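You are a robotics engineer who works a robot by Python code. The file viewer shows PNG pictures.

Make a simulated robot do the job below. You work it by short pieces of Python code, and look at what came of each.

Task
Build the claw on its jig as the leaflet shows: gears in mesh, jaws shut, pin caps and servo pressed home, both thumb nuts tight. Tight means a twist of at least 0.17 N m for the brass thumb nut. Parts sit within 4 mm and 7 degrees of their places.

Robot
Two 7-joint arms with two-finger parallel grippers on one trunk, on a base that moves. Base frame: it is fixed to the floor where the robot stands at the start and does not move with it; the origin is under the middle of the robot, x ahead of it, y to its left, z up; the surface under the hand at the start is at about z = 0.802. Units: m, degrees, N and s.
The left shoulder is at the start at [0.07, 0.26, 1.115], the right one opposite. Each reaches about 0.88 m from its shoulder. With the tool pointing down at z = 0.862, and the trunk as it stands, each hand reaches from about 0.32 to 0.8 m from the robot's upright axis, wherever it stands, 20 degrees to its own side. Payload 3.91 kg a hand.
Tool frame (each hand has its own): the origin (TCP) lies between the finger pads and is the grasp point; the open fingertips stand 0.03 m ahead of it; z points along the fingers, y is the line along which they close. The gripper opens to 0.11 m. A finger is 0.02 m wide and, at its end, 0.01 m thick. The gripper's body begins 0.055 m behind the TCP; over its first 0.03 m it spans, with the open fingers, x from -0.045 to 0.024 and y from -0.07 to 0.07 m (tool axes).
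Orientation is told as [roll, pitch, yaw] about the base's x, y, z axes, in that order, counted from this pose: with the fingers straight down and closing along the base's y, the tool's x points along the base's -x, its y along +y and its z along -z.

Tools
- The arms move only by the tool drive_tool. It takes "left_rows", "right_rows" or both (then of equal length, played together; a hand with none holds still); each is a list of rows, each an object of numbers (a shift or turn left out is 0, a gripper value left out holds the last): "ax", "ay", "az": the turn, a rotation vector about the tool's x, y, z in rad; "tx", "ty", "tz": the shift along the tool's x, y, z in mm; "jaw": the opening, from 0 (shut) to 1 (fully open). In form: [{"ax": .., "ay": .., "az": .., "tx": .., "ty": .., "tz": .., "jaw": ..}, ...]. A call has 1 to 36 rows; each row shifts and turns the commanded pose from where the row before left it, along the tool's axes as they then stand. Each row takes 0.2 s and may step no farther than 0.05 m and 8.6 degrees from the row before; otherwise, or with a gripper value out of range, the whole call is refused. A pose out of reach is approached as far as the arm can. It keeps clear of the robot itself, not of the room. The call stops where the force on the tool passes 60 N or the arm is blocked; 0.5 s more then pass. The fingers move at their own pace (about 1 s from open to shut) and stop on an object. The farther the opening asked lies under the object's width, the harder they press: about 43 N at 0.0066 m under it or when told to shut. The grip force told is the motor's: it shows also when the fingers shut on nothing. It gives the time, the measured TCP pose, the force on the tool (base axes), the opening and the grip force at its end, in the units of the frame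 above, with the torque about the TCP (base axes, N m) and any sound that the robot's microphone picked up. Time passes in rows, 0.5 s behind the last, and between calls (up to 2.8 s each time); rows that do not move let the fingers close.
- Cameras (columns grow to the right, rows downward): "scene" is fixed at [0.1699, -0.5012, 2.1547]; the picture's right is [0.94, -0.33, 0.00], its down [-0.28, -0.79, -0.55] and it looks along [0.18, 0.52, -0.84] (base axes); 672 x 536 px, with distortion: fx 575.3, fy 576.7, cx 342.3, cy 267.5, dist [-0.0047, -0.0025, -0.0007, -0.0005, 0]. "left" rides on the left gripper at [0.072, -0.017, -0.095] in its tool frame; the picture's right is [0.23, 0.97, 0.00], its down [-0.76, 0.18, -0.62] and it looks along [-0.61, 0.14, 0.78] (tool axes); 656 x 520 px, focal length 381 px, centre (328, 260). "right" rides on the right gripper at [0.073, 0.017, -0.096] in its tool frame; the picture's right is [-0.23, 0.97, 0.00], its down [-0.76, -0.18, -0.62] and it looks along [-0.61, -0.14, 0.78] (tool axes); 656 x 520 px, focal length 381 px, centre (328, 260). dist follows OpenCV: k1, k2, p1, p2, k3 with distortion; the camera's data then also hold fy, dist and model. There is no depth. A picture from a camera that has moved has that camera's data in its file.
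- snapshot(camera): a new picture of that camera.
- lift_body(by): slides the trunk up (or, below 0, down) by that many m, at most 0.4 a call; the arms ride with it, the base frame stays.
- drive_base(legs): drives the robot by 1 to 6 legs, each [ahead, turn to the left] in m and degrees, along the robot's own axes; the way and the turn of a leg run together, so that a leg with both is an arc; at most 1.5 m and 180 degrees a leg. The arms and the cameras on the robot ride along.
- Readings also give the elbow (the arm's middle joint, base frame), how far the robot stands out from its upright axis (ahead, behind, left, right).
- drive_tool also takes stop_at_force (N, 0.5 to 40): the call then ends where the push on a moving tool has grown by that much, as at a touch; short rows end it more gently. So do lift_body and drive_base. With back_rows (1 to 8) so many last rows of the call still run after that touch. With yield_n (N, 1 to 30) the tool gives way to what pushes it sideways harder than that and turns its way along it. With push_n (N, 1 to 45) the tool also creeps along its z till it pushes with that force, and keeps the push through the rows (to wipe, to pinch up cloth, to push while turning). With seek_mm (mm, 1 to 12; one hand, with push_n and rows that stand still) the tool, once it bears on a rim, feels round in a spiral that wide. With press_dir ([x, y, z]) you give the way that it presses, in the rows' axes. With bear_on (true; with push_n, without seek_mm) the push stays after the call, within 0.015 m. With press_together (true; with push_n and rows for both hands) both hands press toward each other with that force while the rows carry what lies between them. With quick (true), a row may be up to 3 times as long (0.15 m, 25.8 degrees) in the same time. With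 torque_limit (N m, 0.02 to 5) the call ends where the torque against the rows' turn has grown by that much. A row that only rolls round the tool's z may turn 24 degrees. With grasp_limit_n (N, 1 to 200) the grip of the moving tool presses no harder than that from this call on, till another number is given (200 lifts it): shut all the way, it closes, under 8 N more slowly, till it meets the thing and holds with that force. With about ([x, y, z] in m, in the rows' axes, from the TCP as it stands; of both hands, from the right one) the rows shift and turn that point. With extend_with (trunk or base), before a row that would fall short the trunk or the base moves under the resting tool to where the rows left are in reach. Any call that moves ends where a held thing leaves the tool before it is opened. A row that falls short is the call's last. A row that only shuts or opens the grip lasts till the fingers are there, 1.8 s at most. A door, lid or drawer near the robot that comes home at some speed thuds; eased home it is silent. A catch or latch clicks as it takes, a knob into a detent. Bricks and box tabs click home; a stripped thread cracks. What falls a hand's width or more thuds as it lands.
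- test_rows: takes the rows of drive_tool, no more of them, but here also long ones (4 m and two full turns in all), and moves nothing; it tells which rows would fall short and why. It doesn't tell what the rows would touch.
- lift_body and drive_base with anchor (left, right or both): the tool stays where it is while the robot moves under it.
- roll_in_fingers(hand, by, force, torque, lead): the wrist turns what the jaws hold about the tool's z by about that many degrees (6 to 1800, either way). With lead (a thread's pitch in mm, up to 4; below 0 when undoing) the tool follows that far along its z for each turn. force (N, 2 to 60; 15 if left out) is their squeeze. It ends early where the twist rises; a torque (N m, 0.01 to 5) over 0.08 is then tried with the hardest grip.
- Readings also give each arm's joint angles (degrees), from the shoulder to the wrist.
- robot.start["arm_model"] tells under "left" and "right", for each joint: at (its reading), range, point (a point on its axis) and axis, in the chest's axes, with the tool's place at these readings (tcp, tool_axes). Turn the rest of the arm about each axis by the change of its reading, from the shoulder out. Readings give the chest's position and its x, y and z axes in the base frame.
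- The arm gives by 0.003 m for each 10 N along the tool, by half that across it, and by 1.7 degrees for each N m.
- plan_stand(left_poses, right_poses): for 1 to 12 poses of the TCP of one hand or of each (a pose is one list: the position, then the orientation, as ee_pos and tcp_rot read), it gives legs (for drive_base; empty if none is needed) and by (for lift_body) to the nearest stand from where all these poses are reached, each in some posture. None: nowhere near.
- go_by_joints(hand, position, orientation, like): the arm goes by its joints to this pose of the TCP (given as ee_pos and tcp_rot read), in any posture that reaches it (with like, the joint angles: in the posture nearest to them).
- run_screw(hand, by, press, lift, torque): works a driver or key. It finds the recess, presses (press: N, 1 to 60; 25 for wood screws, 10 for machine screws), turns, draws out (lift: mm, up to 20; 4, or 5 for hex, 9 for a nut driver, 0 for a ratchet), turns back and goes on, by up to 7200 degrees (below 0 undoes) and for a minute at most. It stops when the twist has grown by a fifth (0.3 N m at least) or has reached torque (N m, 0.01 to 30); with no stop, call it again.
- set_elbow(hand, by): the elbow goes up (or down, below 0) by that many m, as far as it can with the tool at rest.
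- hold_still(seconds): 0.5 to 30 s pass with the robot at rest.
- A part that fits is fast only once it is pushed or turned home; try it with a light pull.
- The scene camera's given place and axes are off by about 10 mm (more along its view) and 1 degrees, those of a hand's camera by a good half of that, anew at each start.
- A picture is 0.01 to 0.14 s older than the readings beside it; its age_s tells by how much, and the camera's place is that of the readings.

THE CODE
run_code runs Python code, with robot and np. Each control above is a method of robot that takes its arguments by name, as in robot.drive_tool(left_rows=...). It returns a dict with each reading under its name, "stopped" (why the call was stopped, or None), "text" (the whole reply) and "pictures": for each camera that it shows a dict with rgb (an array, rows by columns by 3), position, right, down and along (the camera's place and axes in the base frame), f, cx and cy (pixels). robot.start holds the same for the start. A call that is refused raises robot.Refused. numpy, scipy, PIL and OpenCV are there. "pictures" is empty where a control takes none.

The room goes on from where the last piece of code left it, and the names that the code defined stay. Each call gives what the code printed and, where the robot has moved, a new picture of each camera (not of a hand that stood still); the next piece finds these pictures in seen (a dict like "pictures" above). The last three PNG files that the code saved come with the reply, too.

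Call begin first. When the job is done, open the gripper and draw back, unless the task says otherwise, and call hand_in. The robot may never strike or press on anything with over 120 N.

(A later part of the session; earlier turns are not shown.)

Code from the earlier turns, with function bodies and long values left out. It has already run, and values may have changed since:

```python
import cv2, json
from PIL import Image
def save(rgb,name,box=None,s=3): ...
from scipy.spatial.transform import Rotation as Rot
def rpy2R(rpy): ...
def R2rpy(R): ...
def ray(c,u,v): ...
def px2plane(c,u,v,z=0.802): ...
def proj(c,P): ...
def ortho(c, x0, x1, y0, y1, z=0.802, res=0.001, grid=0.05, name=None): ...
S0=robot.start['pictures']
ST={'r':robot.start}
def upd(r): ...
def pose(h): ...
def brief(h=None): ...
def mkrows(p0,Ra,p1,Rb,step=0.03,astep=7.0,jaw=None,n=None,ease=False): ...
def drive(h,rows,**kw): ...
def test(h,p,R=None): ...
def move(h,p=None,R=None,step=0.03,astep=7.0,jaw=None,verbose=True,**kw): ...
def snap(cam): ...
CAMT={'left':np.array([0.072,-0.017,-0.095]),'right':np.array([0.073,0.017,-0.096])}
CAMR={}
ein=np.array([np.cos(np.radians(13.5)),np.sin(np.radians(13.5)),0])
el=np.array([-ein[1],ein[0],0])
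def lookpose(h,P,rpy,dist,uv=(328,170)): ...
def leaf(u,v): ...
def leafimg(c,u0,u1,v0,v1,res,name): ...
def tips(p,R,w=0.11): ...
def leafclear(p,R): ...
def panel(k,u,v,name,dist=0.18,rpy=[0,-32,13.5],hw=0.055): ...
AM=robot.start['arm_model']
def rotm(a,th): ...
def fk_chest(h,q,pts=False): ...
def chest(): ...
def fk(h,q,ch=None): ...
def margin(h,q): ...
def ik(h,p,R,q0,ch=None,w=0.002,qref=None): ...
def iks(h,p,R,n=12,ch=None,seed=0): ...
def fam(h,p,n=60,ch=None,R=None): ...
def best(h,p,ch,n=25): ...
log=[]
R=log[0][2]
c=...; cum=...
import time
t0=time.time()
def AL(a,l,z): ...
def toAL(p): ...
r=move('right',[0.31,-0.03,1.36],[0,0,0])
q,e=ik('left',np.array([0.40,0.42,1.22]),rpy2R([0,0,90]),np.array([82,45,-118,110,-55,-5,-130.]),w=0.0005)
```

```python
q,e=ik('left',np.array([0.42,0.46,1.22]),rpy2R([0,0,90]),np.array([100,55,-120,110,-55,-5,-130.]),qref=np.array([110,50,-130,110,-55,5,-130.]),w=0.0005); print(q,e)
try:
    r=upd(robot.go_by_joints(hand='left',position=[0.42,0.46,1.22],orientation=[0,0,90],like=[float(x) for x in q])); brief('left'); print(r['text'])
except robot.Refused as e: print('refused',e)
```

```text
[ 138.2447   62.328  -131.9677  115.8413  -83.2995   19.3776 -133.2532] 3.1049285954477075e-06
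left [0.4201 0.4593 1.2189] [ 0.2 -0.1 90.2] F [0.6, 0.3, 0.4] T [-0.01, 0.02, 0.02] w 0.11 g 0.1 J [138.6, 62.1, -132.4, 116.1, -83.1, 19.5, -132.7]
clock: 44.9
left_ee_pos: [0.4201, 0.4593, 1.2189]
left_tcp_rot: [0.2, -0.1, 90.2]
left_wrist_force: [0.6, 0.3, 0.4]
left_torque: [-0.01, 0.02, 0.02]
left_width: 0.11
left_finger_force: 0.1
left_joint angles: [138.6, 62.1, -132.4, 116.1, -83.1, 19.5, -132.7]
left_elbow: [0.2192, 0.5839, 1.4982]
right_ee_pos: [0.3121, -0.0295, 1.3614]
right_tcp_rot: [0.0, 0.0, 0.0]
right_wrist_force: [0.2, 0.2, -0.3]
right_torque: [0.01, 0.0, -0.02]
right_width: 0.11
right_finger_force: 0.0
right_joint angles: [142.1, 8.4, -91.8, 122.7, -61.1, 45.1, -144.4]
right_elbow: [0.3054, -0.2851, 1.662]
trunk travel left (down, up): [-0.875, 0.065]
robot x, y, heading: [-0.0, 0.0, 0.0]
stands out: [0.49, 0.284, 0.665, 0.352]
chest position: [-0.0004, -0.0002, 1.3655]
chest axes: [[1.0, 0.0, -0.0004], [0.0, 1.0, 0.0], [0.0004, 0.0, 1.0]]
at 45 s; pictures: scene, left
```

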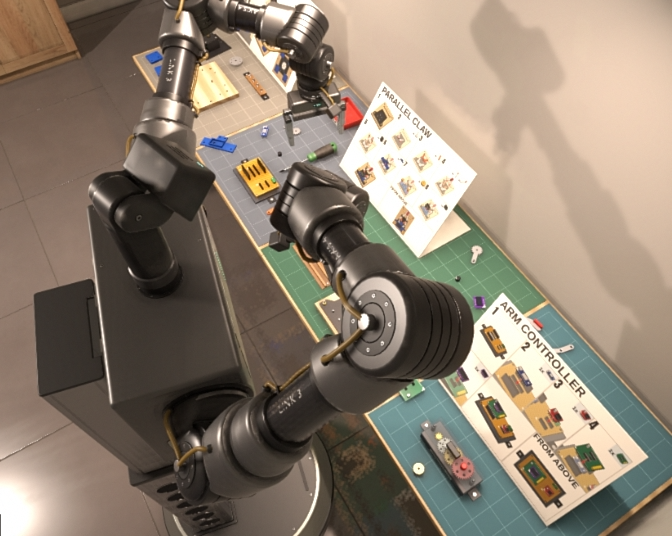

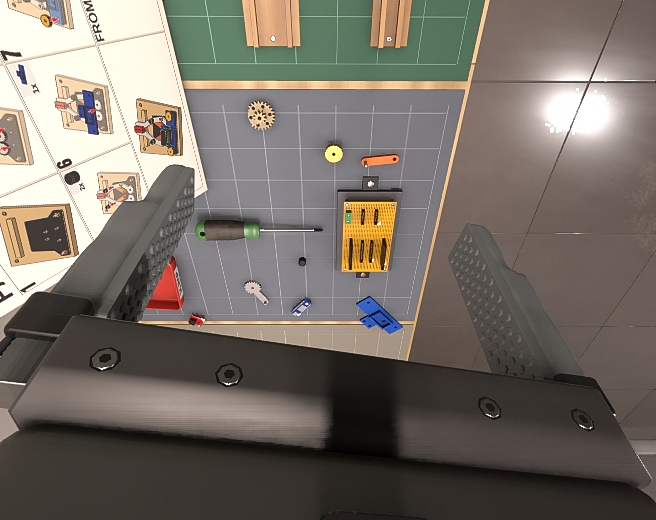

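```python
r=upd(robot.drive_base(legs=[[0,13.5],[0.06,0],[0,-90]])); brief(); print(r['robot x, y, heading'],r['stands out'])
```

```text
left [ 0.6094 -0.2785  1.2206] [-0.2  0.  14. ] F [-0.8, 0.9, 0.7] T [-0.01, 0.01, 0.03] w 0.11 g 0.1 J [138.7, 62.5, -132.1, 116.2, -83.3, 19.4, -133.3]
right [ 0.1092 -0.2948  1.3608] [  0.1  -0.4 -75.7] F [0.0, -1.1, 0.5] T [0.02, 0.01, 0.01] w 0.11 g 0.2 J [142.1, 8.5, -91.6, 123.0, -61.1, 44.8, -144.1]
[0.0615, 0.0111, -75.9] [0.49, 0.284, 0.667, 0.352]
at 51 s; pictures: scene, right, left
```

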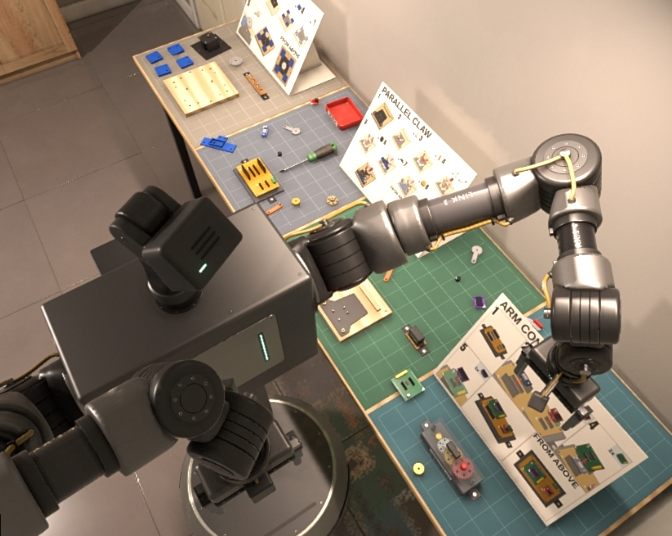

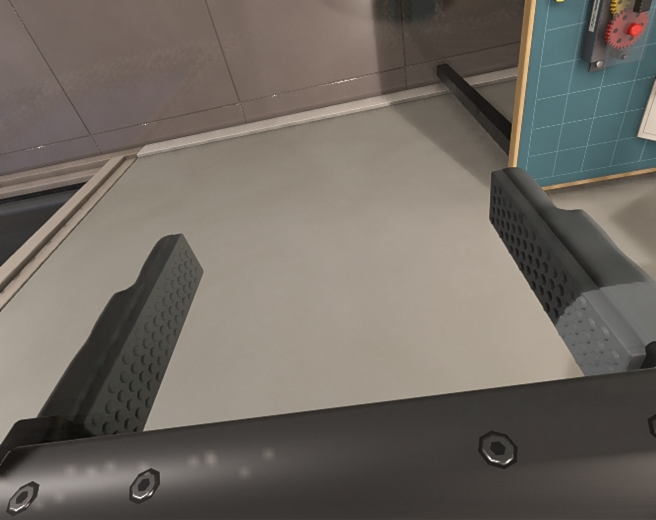

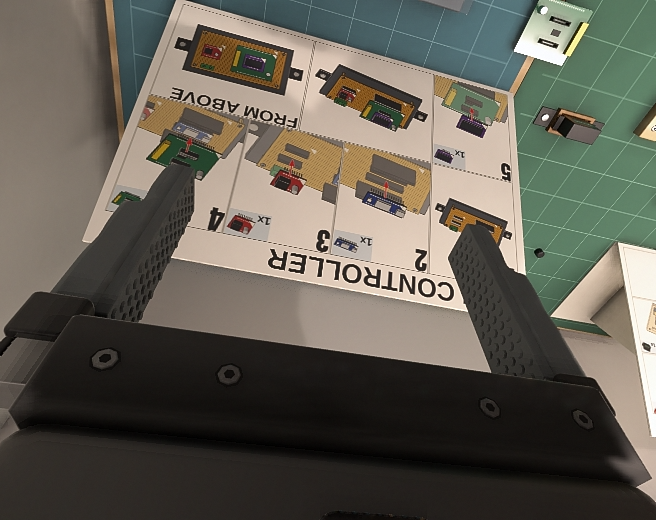

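```python
def wrap(a): return (a+180)%360-180
def go(h,p=None,R=None,step=0.03,astep=7.0,jaw=None,verbose=True,settle=1,check=True,**kw):
    p0,Ra=pose(h); p=p0 if p is None else np.array(p,float); R=Ra if R is None else R
    if np.shape(R)==(3,): R=rpy2R(R)
    rows=mkrows(p0,Ra,p,R,step,astep,jaw)
    if check:
        tr=rows if len(rows)<=36 else mkrows(p0,Ra,p,R,n=36)
        t=robot.test_rows(**{h+'_rows':tr})['text']
        if 'every row' not in t: raise RuntimeError(t)
    rows=rows+[{}]*settle
    for i in range(0,len(rows),36):
        r=drive(h,rows[i:i+36],**kw)
        if r['stopped']: break
    if verbose: brief(h)
    return r
def orthoAL(c,a0,a1,l0,l1,z=0.802,res=0.0005,grid=0.05,name=None):
    A,L=np.meshgrid(np.arange(a1,a0,-res),np.arange(l1,l0,-res),indexing='ij')
    P=A[...,None]*ein+L[...,None]*el+np.array([0,0,z]); uv=proj(c,P).astype(np.float32)
    im=np.ascontiguousarray(cv2.remap(np.asarray(c['rgb']).astype(np.uint8),uv[...,0],uv[...,1],cv2.INTER_CUBIC))
    if grid:
        for gx in np.arange(np.ceil(a0/grid)*grid,a1,grid):
            r=int(round((a1-gx)/res)); cv2.putText(im,'%.3f'%gx,(2,r+4),0,0.4,(255,0,0),1)
            for gy in np.arange(np.ceil(l0/grid)*grid,l1,grid):
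                q=int(round((l1-gy)/res)); cv2.drawMarker(im,(q,r),(255,0,0),cv2.MARKER_CROSS,5,1)
        for gy in np.arange(np.ceil(l0/grid)*grid,l1,grid):
            q=int(round((l1-gy)/res)); cv2.putText(im,'%.3f'%gy,(q-18,12),0,0.4,(255,0,0),1)
    if name: Image.fromarray(im).save(name)
    return im
go('left',AL(0.60,-0.36,1.17),[0,0,103.5])
go('left',AL(0.77,-0.33,1.15),[0,0,103.5])
c=snap('left'); orthoAL(c,0.6,1.0,-0.45,0.2,name='a.png');
```

```text
Traceback (most recent call last):
  File "code19", line 30, in <module>
    go('left',AL(0.60,-0.36,1.17),[0,0,103.5])
    ~~^^^^^^^^^^^^^^^^^^^^^^^^^^^^^^^^^^^^^^^^
  File "code19", line 10, in go
    if 'every row' not in t: raise RuntimeError(t)
                             ^^^^^^^^^^^^^^^^^^^^^
RuntimeError: left hand would fall short: row 12, 13 (row 12: joint 3, 5 at its end (1 is at the shoulder); short by 0.007 m and 6.0 degrees; another posture of the arm reaches the last pose; with extend_with the robot looks for a place from which the rows are in reach)
at 51 s; pictures: scene
```

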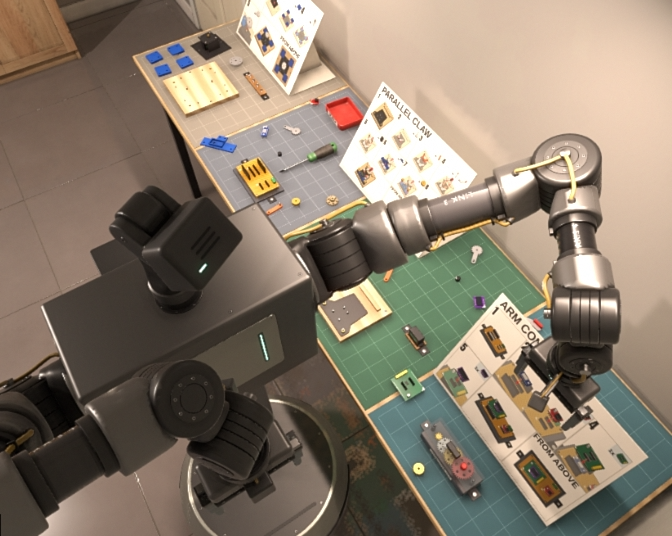

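```python
def chAt(a,l,z,hd=-76.5):
    return AL(a,l,z), Rot.from_euler('z',hd,degrees=True).as_matrix()
def showfam(p,ch=None,n=20,mm=5):
    F=fam('left',np.array(p),n,ch)
    for q,y0,e in F:
        m=margin('left',q)[:6].min()
        if m>mm: print('  ',np.round(q[:6]),'m',round(m),'dead',round(wrap(y0+180)),'elbowAL',np.round(toAL(e),2))
print(toAL(chest()[0]))
print('view'); showfam(AL(0.77,-0.30,1.15))
print('view2'); showfam(AL(0.77,-0.10,1.12))
print('pick, a=.06 z1.25'); showfam(AL(0.85,-0.19,0.83),chAt(0.06,0,1.25))
print('pick, a=.13 z1.28'); showfam(AL(0.88,-0.3,0.83),chAt(0.13,0,1.28))
```

```text
[0.0621 0.0007 1.3654]
view
   [-32. 139. -52.  97.   5.  33.] m 8 dead -16 elbowAL [ 0.59 -0.22  1.58]
   [-26. 135. -47.  97.  -7.  33.] m 12 dead -11 elbowAL [ 0.61 -0.19  1.58]
   [-19. 130. -41.  96. -23.  31.] m 17 dead -4 elbowAL [ 0.63 -0.16  1.57]
   [ -7. 118. -30.  94. -51.  26.] m 29 dead 8 elbowAL [ 0.66 -0.11  1.53]
   [  5. 108. -22.  90. -72.  18.] m 12 dead 16 elbowAL [ 0.69 -0.08  1.47]
   [122.  32. 107.  93.  53.  25.] m 31 dead -37 elbowAL [ 0.55 -0.33  1.52]
view2
   [-56. 133. -90. 107.  59.  14.] m 10 dead -8 elbowAL [ 0.63 -0.26  1.49]
   [-37. 133. -87. 108.  37.  18.] m 14 dead -2 elbowAL [ 0.62 -0.2   1.55]
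   [-22. 132. -84. 109.  19.  20.] m 15 dead 3 elbowAL [ 0.63 -0.15  1.58]
   [ -6. 131. -82. 109.   0.  21.] m 16 dead 9 elbowAL [ 0.63 -0.09  1.59]
   [  3. 130. -81. 109. -10.  21.] m 17 dead 12 elbowAL [ 0.63 -0.06  1.58]
   [ 66. 123. -82. 105. -75.   9.] m 9 dead 30 elbowAL [0.66 0.1  1.44]
   [123.  47.  90. 106.  60.  14.] m 24 dead -8 elbowAL [ 0.63 -0.26  1.49]
   [162.  48.  96. 109.  15.  21.] m 8 dead 5 elbowAL [ 0.63 -0.14  1.58]
pick, a=.06 z1.25
   [-48. 105. -37.  73.  -5.  26.] m 18 dead 4 elbowAL [ 0.69 -0.14  1.28]
   [-48.  78.  27.  61. -67.   3.] m 17 dead 49 elbowAL [ 0.69 -0.04  1.19]
   [-22.  98. -44.  72. -26.  24.] m 44 dead 19 elbowAL [ 0.7  -0.1   1.27]
   [ -3.  96. -56.  71. -33.  22.] m 51 dead 24 elbowAL [ 0.7  -0.09  1.26]
   [  53.   94. -102.   69.  -44.   18.] m 40 dead 31 elbowAL [ 0.7  -0.07  1.24]
   [  71.   94. -117.   68.  -47.   17.] m 30 dead 33 elbowAL [ 0.7  -0.06  1.24]
   [ 84.  57. 129.  65.  58.  11.] m 18 dead -40 elbowAL [ 0.65 -0.25  1.21]
   [  91.   95. -133.   67.  -51.   15.] m 14 dead 36 elbowAL [ 0.7  -0.06  1.23]
   [ 93.  60. 133.  68.  47.  17.] m 14 dead -32 elbowAL [ 0.66 -0.24  1.24]
   [163.  83. 133.  71. -28.  23.] m 7 dead 20 elbowAL [ 0.7  -0.1   1.27]
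pick, a=.13 z1.28
   [ 12.  74. -24.  54. -72.  -6.] m 12 dead 45 elbowAL [ 0.75 -0.12  1.17]
   [  15.   32.   49.   66.   36. -103.] m 12 dead -165 elbowAL [ 0.61 -0.17  0.99]
   [ 20.  78. -42.  57. -65.   2.] m 19 dead 39 elbowAL [ 0.76 -0.13  1.19]
   [  68.   81. -112.   63.  -48.   15.] m 35 dead 25 elbowAL [ 0.76 -0.15  1.24]
   [  82.   80. -132.   65.  -43.   18.] m 15 dead 20 elbowAL [ 0.76 -0.16  1.25]
   [ 85.  48. 138.  64.  47.  15.] m 9 dead -47 elbowAL [ 0.69 -0.3   1.24]
at 51 s; pictures: none, as the robot has not moved
```

```python
def Rt(yaw,tilt=0,side=0):
    # tilt>0: fingers lean toward the camera side, so that the camera looks more straight down
    return rpy2R([side,tilt,yaw])
for p,R in [(AL(0.60,-0.36,1.16),Rt(80,20)),(AL(0.77,-0.28,1.14),Rt(103.5,25))]:
    print(test('left',p,R))
try:
    go('left',AL(0.60,-0.36,1.16),Rt(80,20))
    go('left',AL(0.77,-0.28,1.14),Rt(103.5,25))
    c=snap('left'); orthoAL(c,0.6,1.0,-0.45,0.2,name='a.png'); VJ=c
except RuntimeError as e: print(e)
```

```text
left hand would fall short: row 7, 8, 9 (row 7: joint 3, 5 at its end (1 is at the shoulder); short by 0.005 m and 3.0 degrees; another posture of the arm reaches the last pose; with extend_with the robot looks for a place from which the rows are in reach)
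left hand would fall short: row 4, 5, 6, 7, 8, 9, 10 (row 4: joint 3, 5 at its end (1 is at the shoulder); short by 0.025 m and 8.0 degrees; another posture of the arm reaches the last pose; with extend_with the robot looks for a place from which the rows are in reach)
left hand would fall short: row 8, 9, 10 (row 8: joint 3, 5 at its end (1 is at the shoulder); short by 0.009 m and 5.0 degrees; another posture of the arm reaches the last pose; with extend_with the robot looks for a place from which the rows are in reach)
at 51 s; pictures: scene
```

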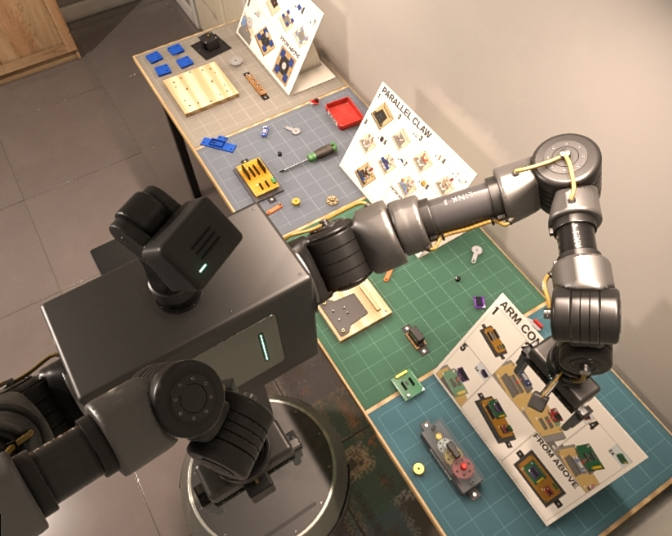

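```python
def curq(h='left'): return np.array(ST['r'][h+'_joint angles'],float)
def ikbest(h,p,R,seeds,ch=None,w=0.01):
    rg=np.array(AM[h]['range']); out=[]
    for s in seeds:
        for j7 in (-100,100):
            q0=np.r_[s[:6],j7]
            q,e=ik(h,p,R,q0,ch,w=w); q,e=ik(h,p,R,q,ch,w=1e-4,qref=q)
            if e<1e-3: out.append(q)
    return out
def goj(p,R,like,h='left'):
    if np.shape(R)==(3,): R=rpy2R(R)
    r=upd(robot.go_by_joints(hand=h,position=[float(x) for x in p],orientation=[float(x) for x in R2rpy(R)],like=[float(x) for x in like])); brief(h); return r
p,R=AL(0.76,-0.28,1.18),Rt(103.5,20)
for q in ikbest('left',p,R,[[-7,118,-30,94,-51,26],[68,81,-112,63,-48,15]]): print(np.round(q),margin('left',q).min())
```

```text
[ 35. 120. -58. 105. -45.  18. -87.] 27.48311359034024
[ 35. 120. -58. 105. -45.  18. -87.] 27.483241340324867
at 51 s; pictures: none, as the robot has not moved
```

```python
goj(p,R,q)
c=snap('left'); orthoAL(c,0.6,1.0,-0.45,0.2,name='a.png'); VJ=c
```

```text
left [ 0.8051 -0.0952  1.1798] [  0.1  20.2 103.3] F [0.7, 1.1, -0.2] T [0.03, -0.02, 0.02] w 0.11 g 0.1 J [35.0, 119.7, -57.9, 105.2, -44.3, 18.5, -87.2]
at 55 s; pictures: scene, left, a.png
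```

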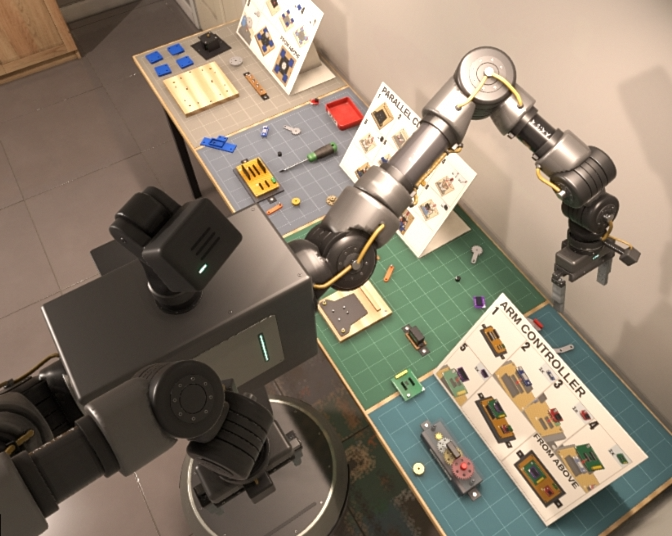

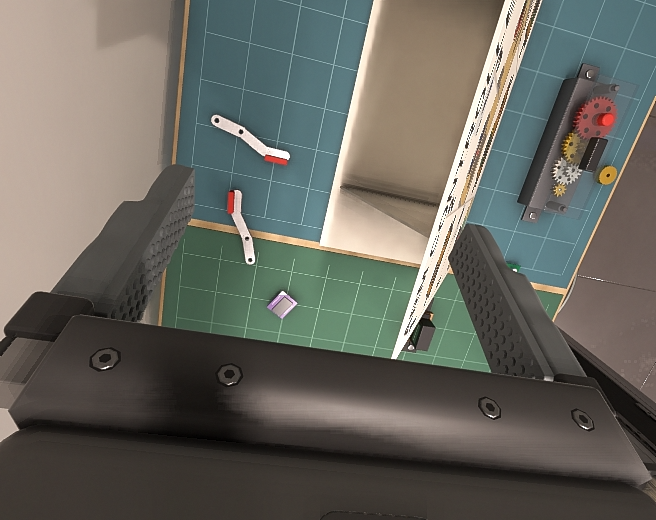

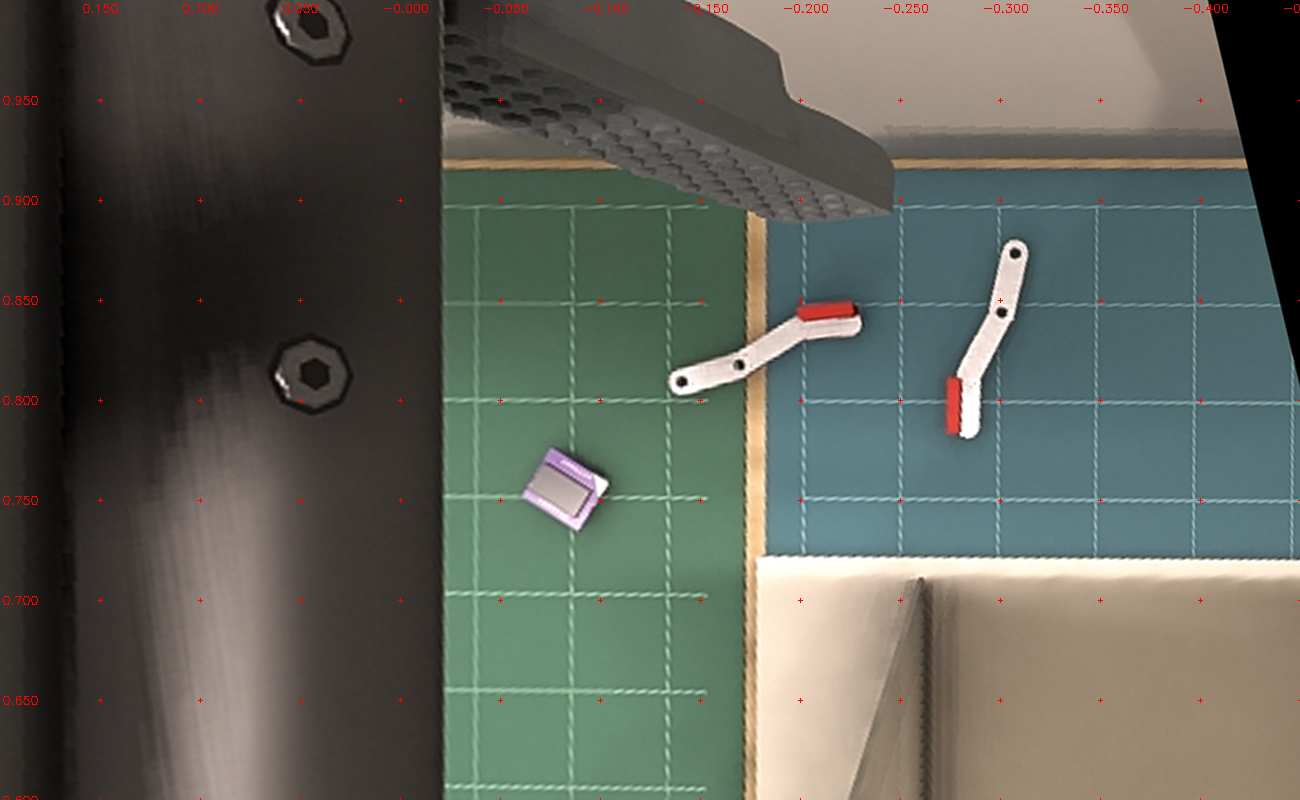

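```python
p,R=AL(0.48,-0.42,1.17),Rt(13.5,0)
Q=ikbest('left',p,R,[[82,34,-120,86,-55,-4]])
for q in Q: print(np.round(q),margin('left',q).min())
for z in (1.25,1.3,1.365):
  for lb in (0.5,0.57):
    ch=chAt(0.06,lb,z)
    for P in [AL(0.45,0.09,0.85),AL(0.40,0.09,0.95),AL(0.52,0.09,0.85)]:
        Q2=ikbest('left',P,Rt(13.5),[[82,34,-120,86,-55,-4]],ch)
        print(z,lb,np.round(toAL(P),2),[(np.round(q),round(margin('left',q)[:6].min())) for q in Q2[:1]])
```

```text
[ 129.   58. -130.  121.  -75.   13. -123.] 8.98782468582533
1.25 0.5 [0.45 0.09 0.85] [(array([  85.,   58., -114.,  114.,  -65.,  -13., -127.]), 19)]
1.25 0.5 [0.4  0.09 0.95] [(array([ 106.,   51., -122.,  126.,  -68.,   -3., -108.]), 16)]
1.25 0.5 [0.52 0.09 0.85] [(array([  83.,   66., -111.,  107.,  -65.,  -10., -141.]), 19)]
1.25 0.57 [0.45 0.09 0.85] [(array([  87.,   51., -115.,   99.,  -63.,   -6., -133.]), 21)]
1.25 0.57 [0.4  0.09 0.95] [(array([ 105.,   46., -122.,  111.,  -67.,    3., -117.]), 17)]
1.25 0.57 [0.52 0.09 0.85] [(array([  87.,   57., -115.,   93.,  -63.,   -3., -145.]), 21)]
1.3 0.5 [0.45 0.09 0.85] [(array([  75.,   56., -109.,  107.,  -62.,  -17., -132.]), 22)]
1.3 0.5 [0.4  0.09 0.95] [(array([  96.,   51., -120.,  122.,  -67.,  -10., -112.]), 17)]
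1.3 0.5 [0.52 0.09 0.85] [(array([  73.,   64., -106.,  101.,  -60.,  -13., -145.]), 24)]
1.3 0.57 [0.45 0.09 0.85] [(array([  79.,   49., -112.,   93.,  -60.,   -9., -137.]), 24)]
1.3 0.57 [0.4  0.09 0.95] [(array([  96.,   45., -119.,  107.,  -65.,   -3., -120.]), 19)]
1.3 0.57 [0.52 0.09 0.85] [(array([  79.,   55., -112.,   87.,  -58.,   -5., -148.]), 26)]
1.365 0.5 [0.45 0.09 0.85] [(array([  63.,   53., -104.,   98.,  -56.,  -20., -140.]), 28)]
1.365 0.5 [0.4  0.09 0.95] [(array([  83.,   50., -115.,  115.,  -64.,  -16., -118.]), 20)]
1.365 0.5 [0.52 0.09 0.85] [(array([  63.,   59., -104.,   92.,  -52.,  -14., -151.]), 32)]
1.365 0.57 [0.45 0.09 0.85] [(array([  69.,   46., -109.,   83.,  -55.,  -10., -143.]), 29)]
1.365 0.57 [0.4  0.09 0.95] [(array([  85.,   45., -115.,  100.,  -62.,   -8., -126.]), 22)]
1.365 0.57 [0.52 0.09 0.85] [(array([  70.,   50., -111.,   77.,  -51.,   -5., -152.]), 33)]
at 55 s; pictures: none, as the robot has not moved
```

```python
go('left',AL(0.62,-0.33,1.18),Rt(103.5,10))
r=upd(robot.drive_base(legs=[[-0.5,-0.6]])); brief('left'); print(r['robot x, y, heading'],toAL(chest()[0]))
p,R=AL(0.45,0.09,1.13),Rt(13.5,0)
Q=ikbest('left',p,R,[[82,34,-120,86,-55,-4]]); print(Q)
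```

```text
left [ 0.6804 -0.1771  1.1796] [ -0.1   9.8 103.8] F [0.6, 0.1, -0.6] T [0.0, -0.01, 0.01] w 0.11 g 0.1 J [11.7, 112.1, -19.4, 124.2, -63.6, 8.9, -58.4]
left [0.5561 0.3076 1.1786] [  0.    9.9 103.9] F [-0.5, 0.6, -0.5] T [-0.01, 0.0, 0.0] w 0.11 g 0.0 J [11.5, 112.0, -19.2, 124.3, -63.6, 8.8, -58.2]
[-0.0645, 0.4979, -75.6] [0.0544 0.4983 1.3658]
[array([ 120.0854,   57.4533, -126.5892,  125.156 ,  -72.4595,    6.8809, -117.3013])]
at 60 s; pictures: scene, right, left
```

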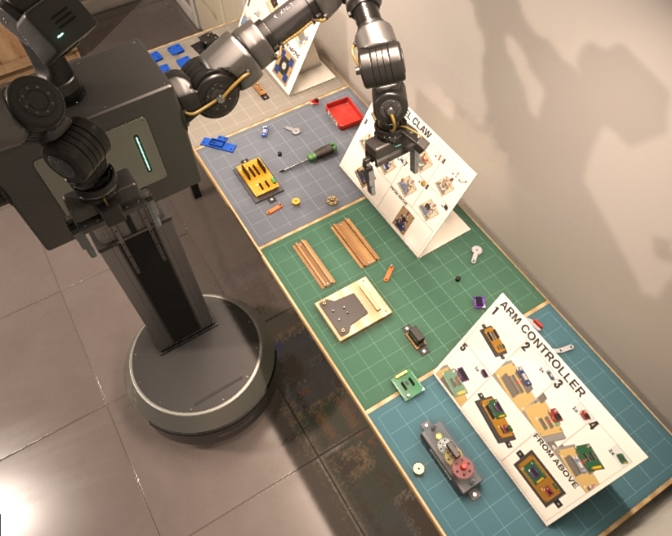

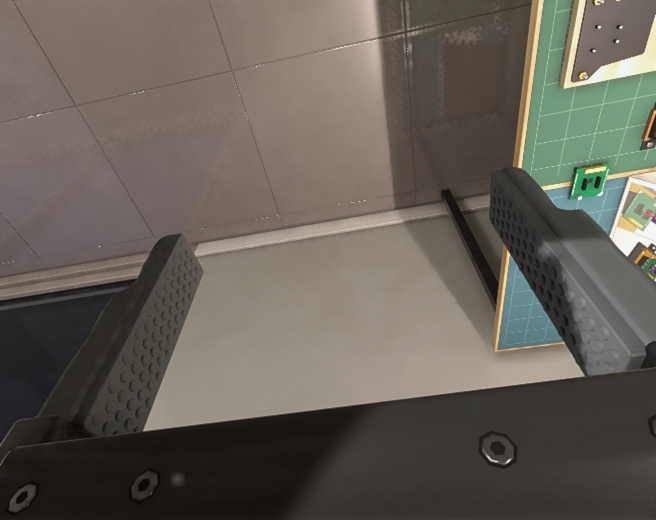

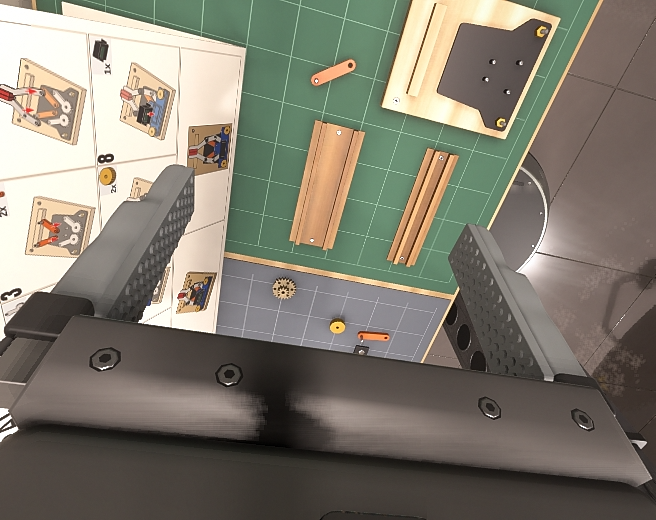

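```python
p,R=AL(0.44,0.10,1.10),Rt(13.5,0)
Q=ikbest('left',p,R,[[82,34,-120,86,-55,-4]]); print(Q)
goj(p,R,Q[0])
r=upd(robot.lift_body(by=-0.07))
go('left',AL(0.42,0.10,0.92),Rt(13.5,10))
c=snap('left'); orthoAL(c,0.35,0.60,-0.03,0.22,z=0.82,res=0.00025,grid=0.02,name='a.png');
```

```text
[array([ 113.9361,   57.4141, -124.7189,  127.0211,  -71.1746,    1.7852, -114.9424])]
left [0.4043 0.1996 1.1003] [-0.2  0.  13.6] F [1.1, 0.1, 0.9] T [-0.01, 0.0, -0.01] w 0.11 g 0.1 J [112.9, 57.9, -123.6, 127.2, -71.6, 1.2, -114.9]
left [0.3853 0.1956 0.9199] [ 0.2 10.2 13.6] F [0.3, -0.5, -0.5] T [-0.04, -0.03, 0.02] w 0.11 g 0.0 J [93.5, 59.9, -121.9, 117.8, -55.1, -5.2, -127.5]
at 68 s; pictures: scene, right, left, a.png
```

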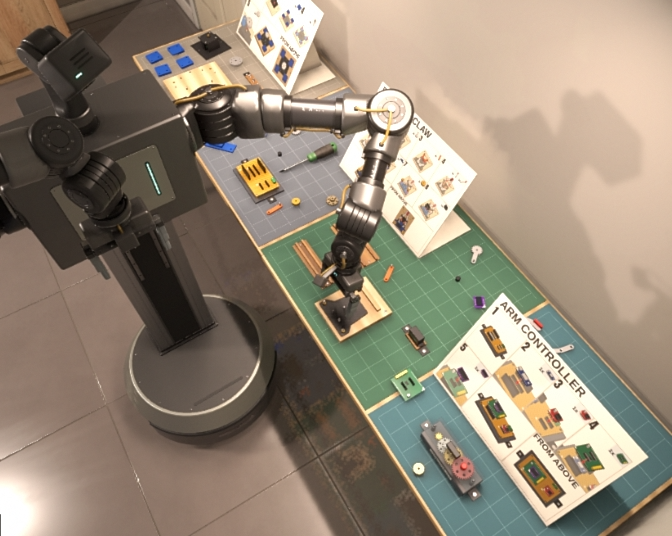

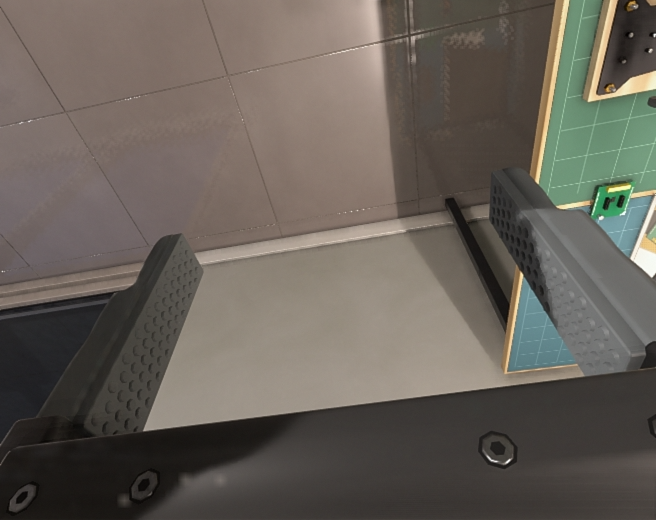

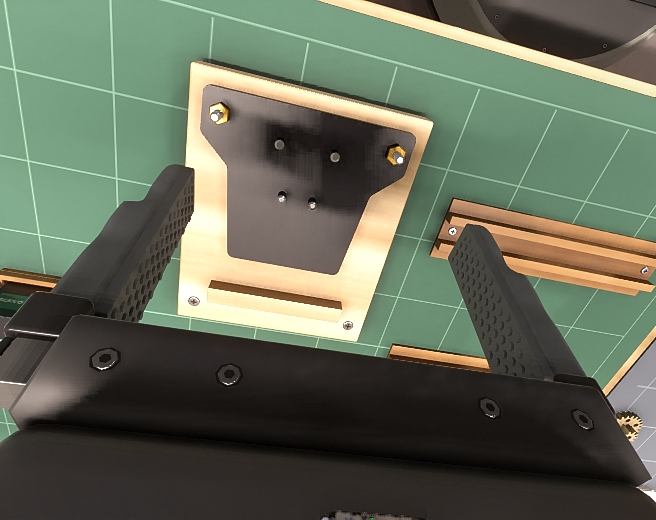

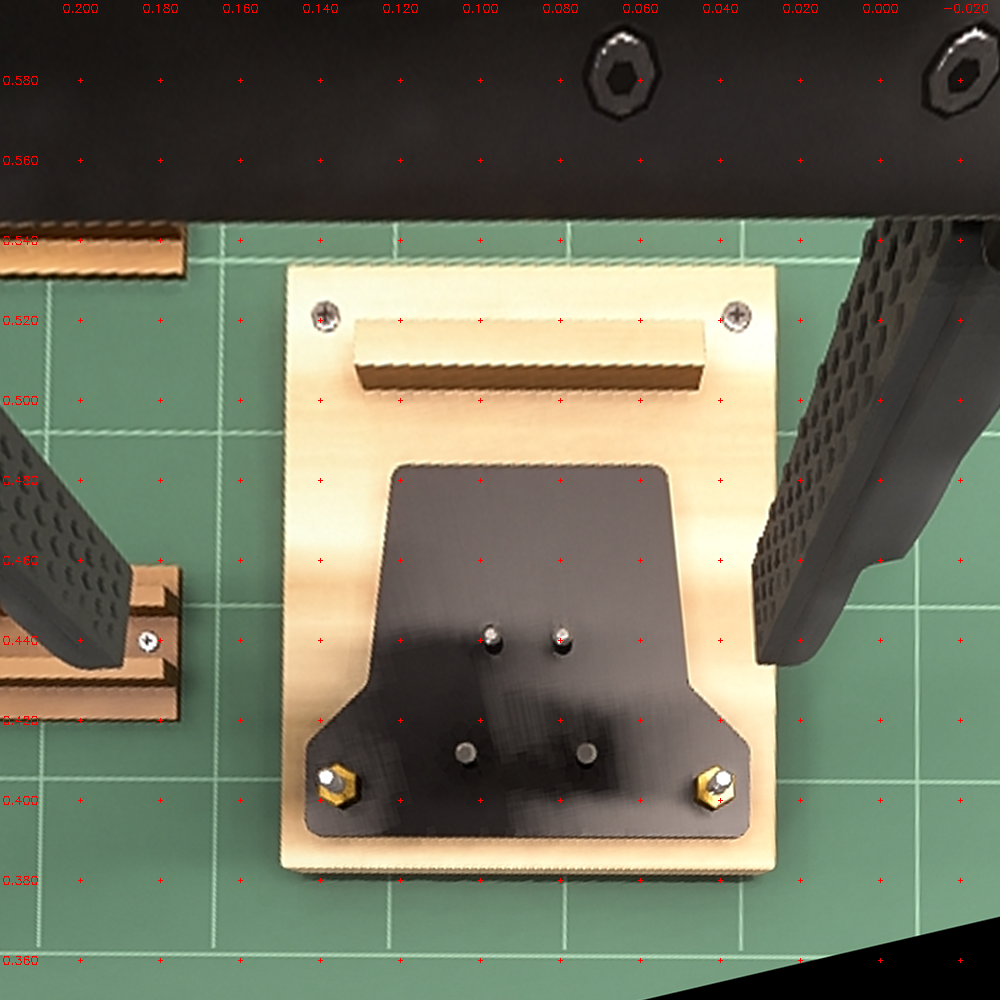

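```python
CAL=[]
def rec(store=None):
    c=snap('left'); p,R=pose('left'); c=dict(c); c['tp']=p; c['tR']=R; c['q']=curq(); c['w']=ST['r']['left_width']
    if store is not None: store.append(c)
    return c
def lookR(P,R,dist,uv=(328,170)):
    d=np.array([(uv[0]-328)/380.9,(uv[1]-260)/380.9,1]); d/=np.linalg.norm(d)
    return np.array(P)-R@CAMR['left']@d*dist-R@CAMT['left']
def lowest(p,R,w=0.11): return min(q[2] for q in tips(p,R,w))
JC=AL(0.44,0.088,0.82)
views=[(13.5,10,0,0.21),(-12,0,0,0.21),(13.5,-18,0,0.22),(13.5,28,0,0.22),(13.5,10,0,0.32),(58,10,0,0.21),(103.5,-15,0,0.22),(103.5,20,0,0.21),(150,5,0,0.29),(193.5,15,0,0.21),(193.5,-12,0,0.22),(240,10,0,0.22),(283.5,15,0,0.21),(283.5,-5,0,0.28)]
for yaw,tilt,side,dist in views:
    R=Rt(yaw,tilt,side); p=lookR(JC,R,dist)
    assert lowest(p,R)>0.862,(yaw,lowest(p,R))
    try:
        go('left',p,R,verbose=False,settle=3); rec(CAL); print(yaw,tilt,np.round(toAL(p),3),curq())
    except RuntimeError as e: print(yaw,tilt,e)
def montage(cs,name,cols=4,s=0.5):
    ims=[cv2.resize(np.asarray(c['rgb'] if isinstance(c,dict) else c).astype(np.uint8),None,fx=s,fy=s,interpolation=cv2.INTER_AREA if s<1 else cv2.INTER_CUBIC) for c in cs]
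    while len(ims)%cols: ims.append(np.zeros_like(ims[0]))
    Image.fromarray(np.vstack([np.hstack(ims[i:i+cols]) for i in range(0,len(ims),cols)])).save(name)
montage(CAL,'a.png',4,0.6)
```

```text
13.5 10 [0.441 0.086 0.916] [  93.3   60.5 -121.8  113.3  -55.    -3.  -131.9]
-12 0 [0.425 0.093 0.915] [  94.4   53.  -123.7  117.9  -61.5  -11.2 -145.2]
13.5 -18 [0.389 0.085 0.913] [  93.    32.2 -126.5  117.8  -75.9  -15.9  -95.7]
13.5 28 [0.472 0.085 0.921] [  89.5   69.2 -119.7  102.2  -46.3   17.9 -147.6]
13.5 10 [0.414 0.075 1.022] [ 105.8   59.8 -115.6  120.2  -67.2    6.3 -121.8]
58 10 [0.442 0.087 0.916] [  89.    63.7 -118.   118.7  -53.8  -14.7  -87. ]
103.5 -15 [0.443 0.042 0.915] [  88.2   43.8 -115.3   90.4  -74.3    9.3  -45.5]
103.5 20 [0.442 0.106 0.915] [  81.8   66.3 -114.7  129.1  -52.6  -38.9  -39. ]
150 5 [0.471 0.072 0.991] [ 101.4   59.6 -116.7  119.4  -73.4   -7.9   13.5]
193.5 15 [0.43  0.09  0.916] [  91.1   42.1 -124.   117.   -74.5  -18.5   74.3]
193.5 -12 [0.481 0.091 0.918] [  91.1   66.4 -118.2  108.9  -56.7    1.6   38.9]
240 10 [0.439 0.091 0.926] [  92.    49.1 -117.4  113.6  -74.9   -5.8  109.3]
283.5 15 [0.438 0.078 0.916] [  90.2   47.2 -117.9  101.1  -72.3    6.8  141.4]
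283.5 -5 [0.431 0.146 0.974] [  98.6   62.3 -117.1  137.4  -72.   -16.4  161.4]
at 95 s; pictures: scene, left, a.png
```

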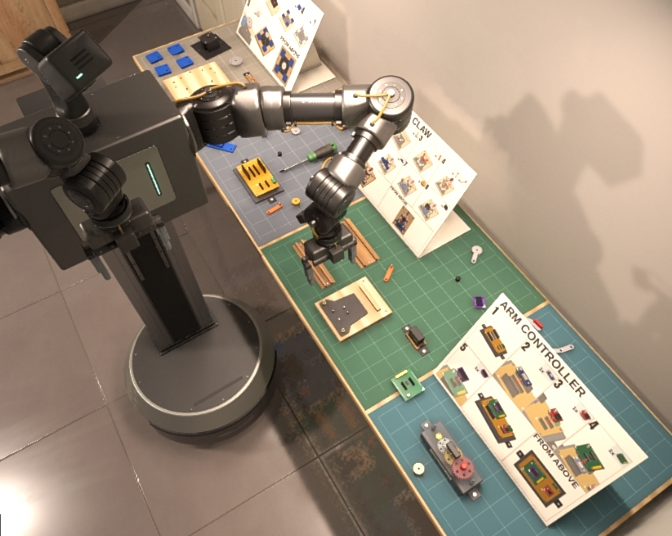

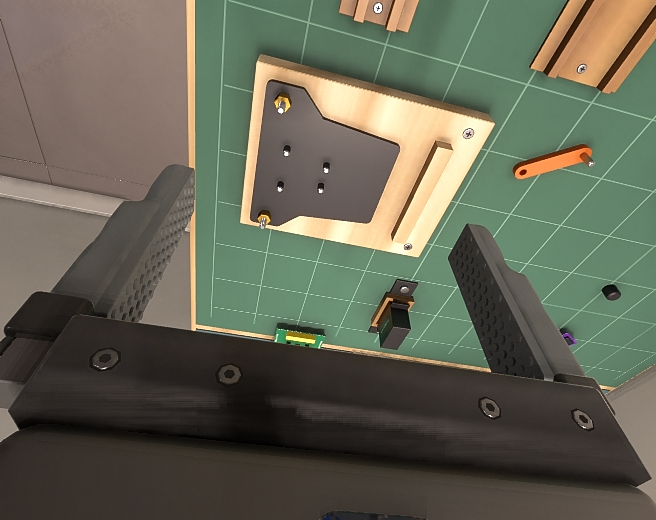

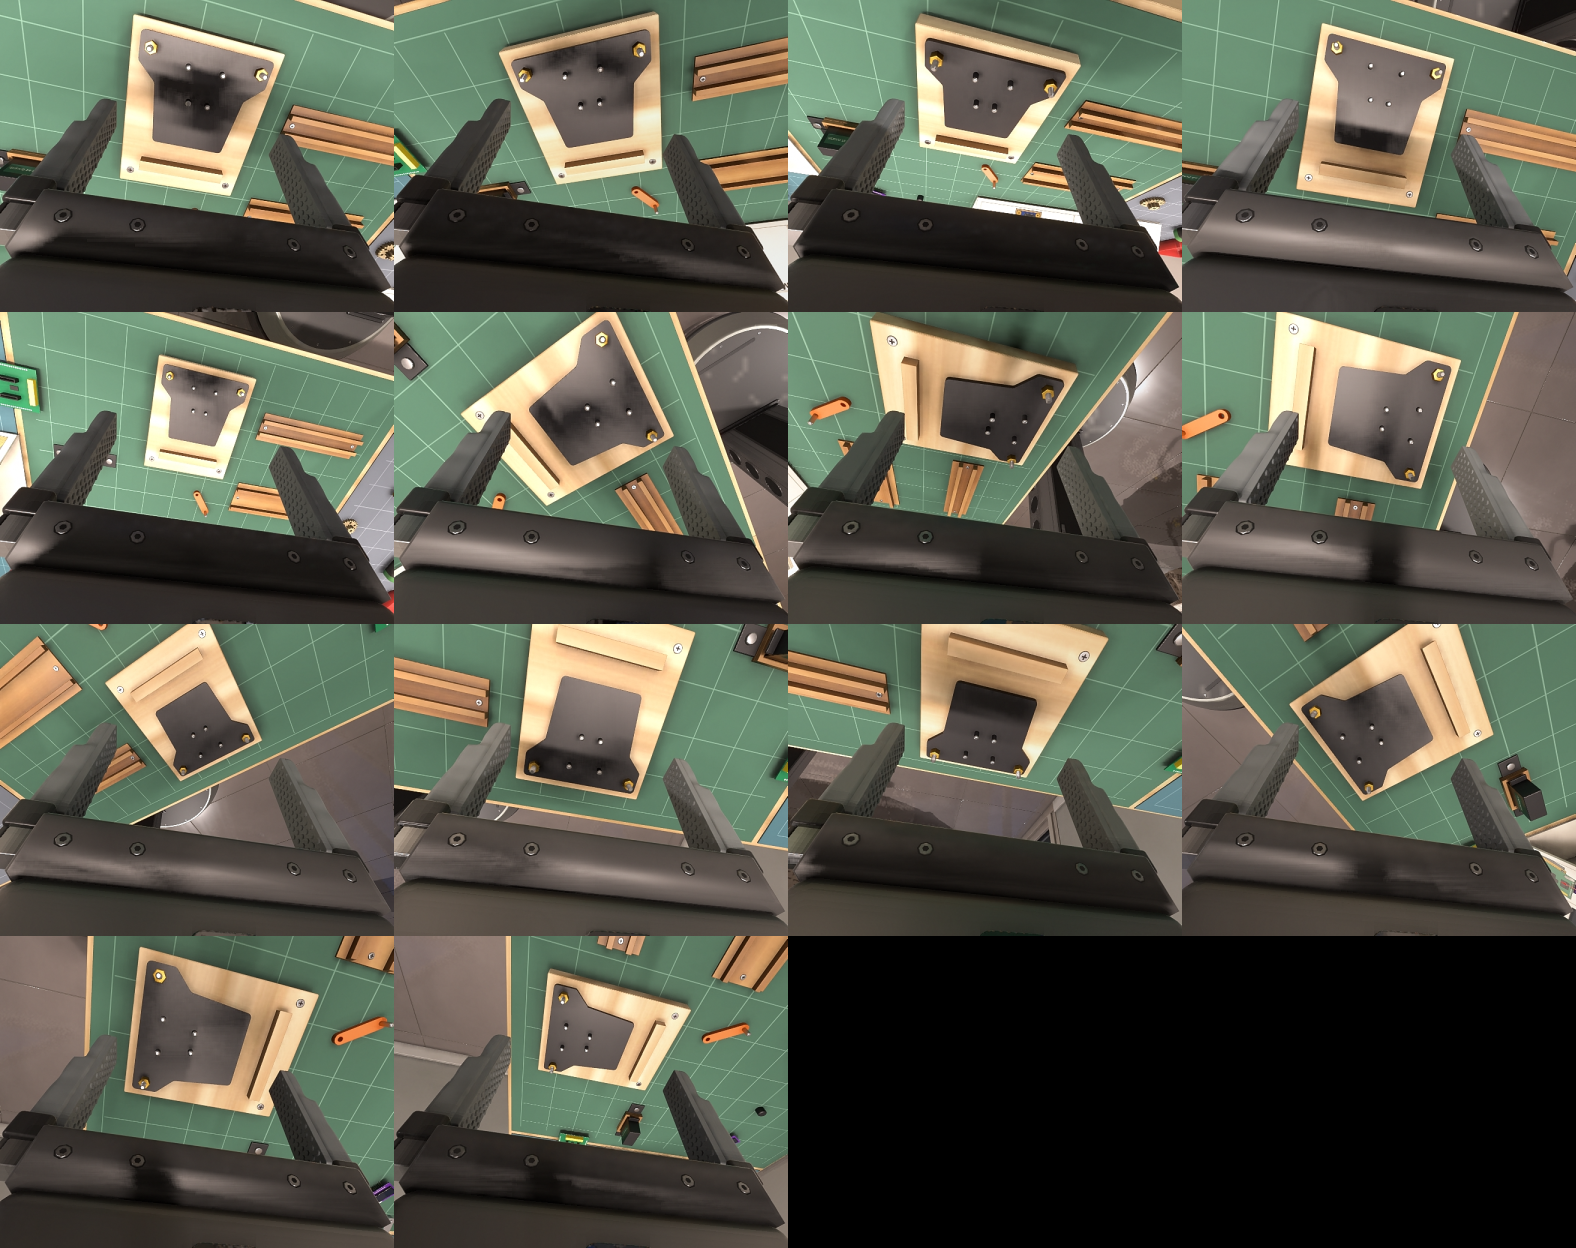

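```python
import pickle
pickle.dump(CAL,open('cal.pkl','wb'))
orthoAL(CAL[4],0.3,0.75,-0.2,0.4,res=0.0005,name='a.png');
orthoAL(CAL[8],0.3,0.75,-0.2,0.4,res=0.0005,name='b.png');
```

```text
at 95 s; pictures: a.png, b.png
```

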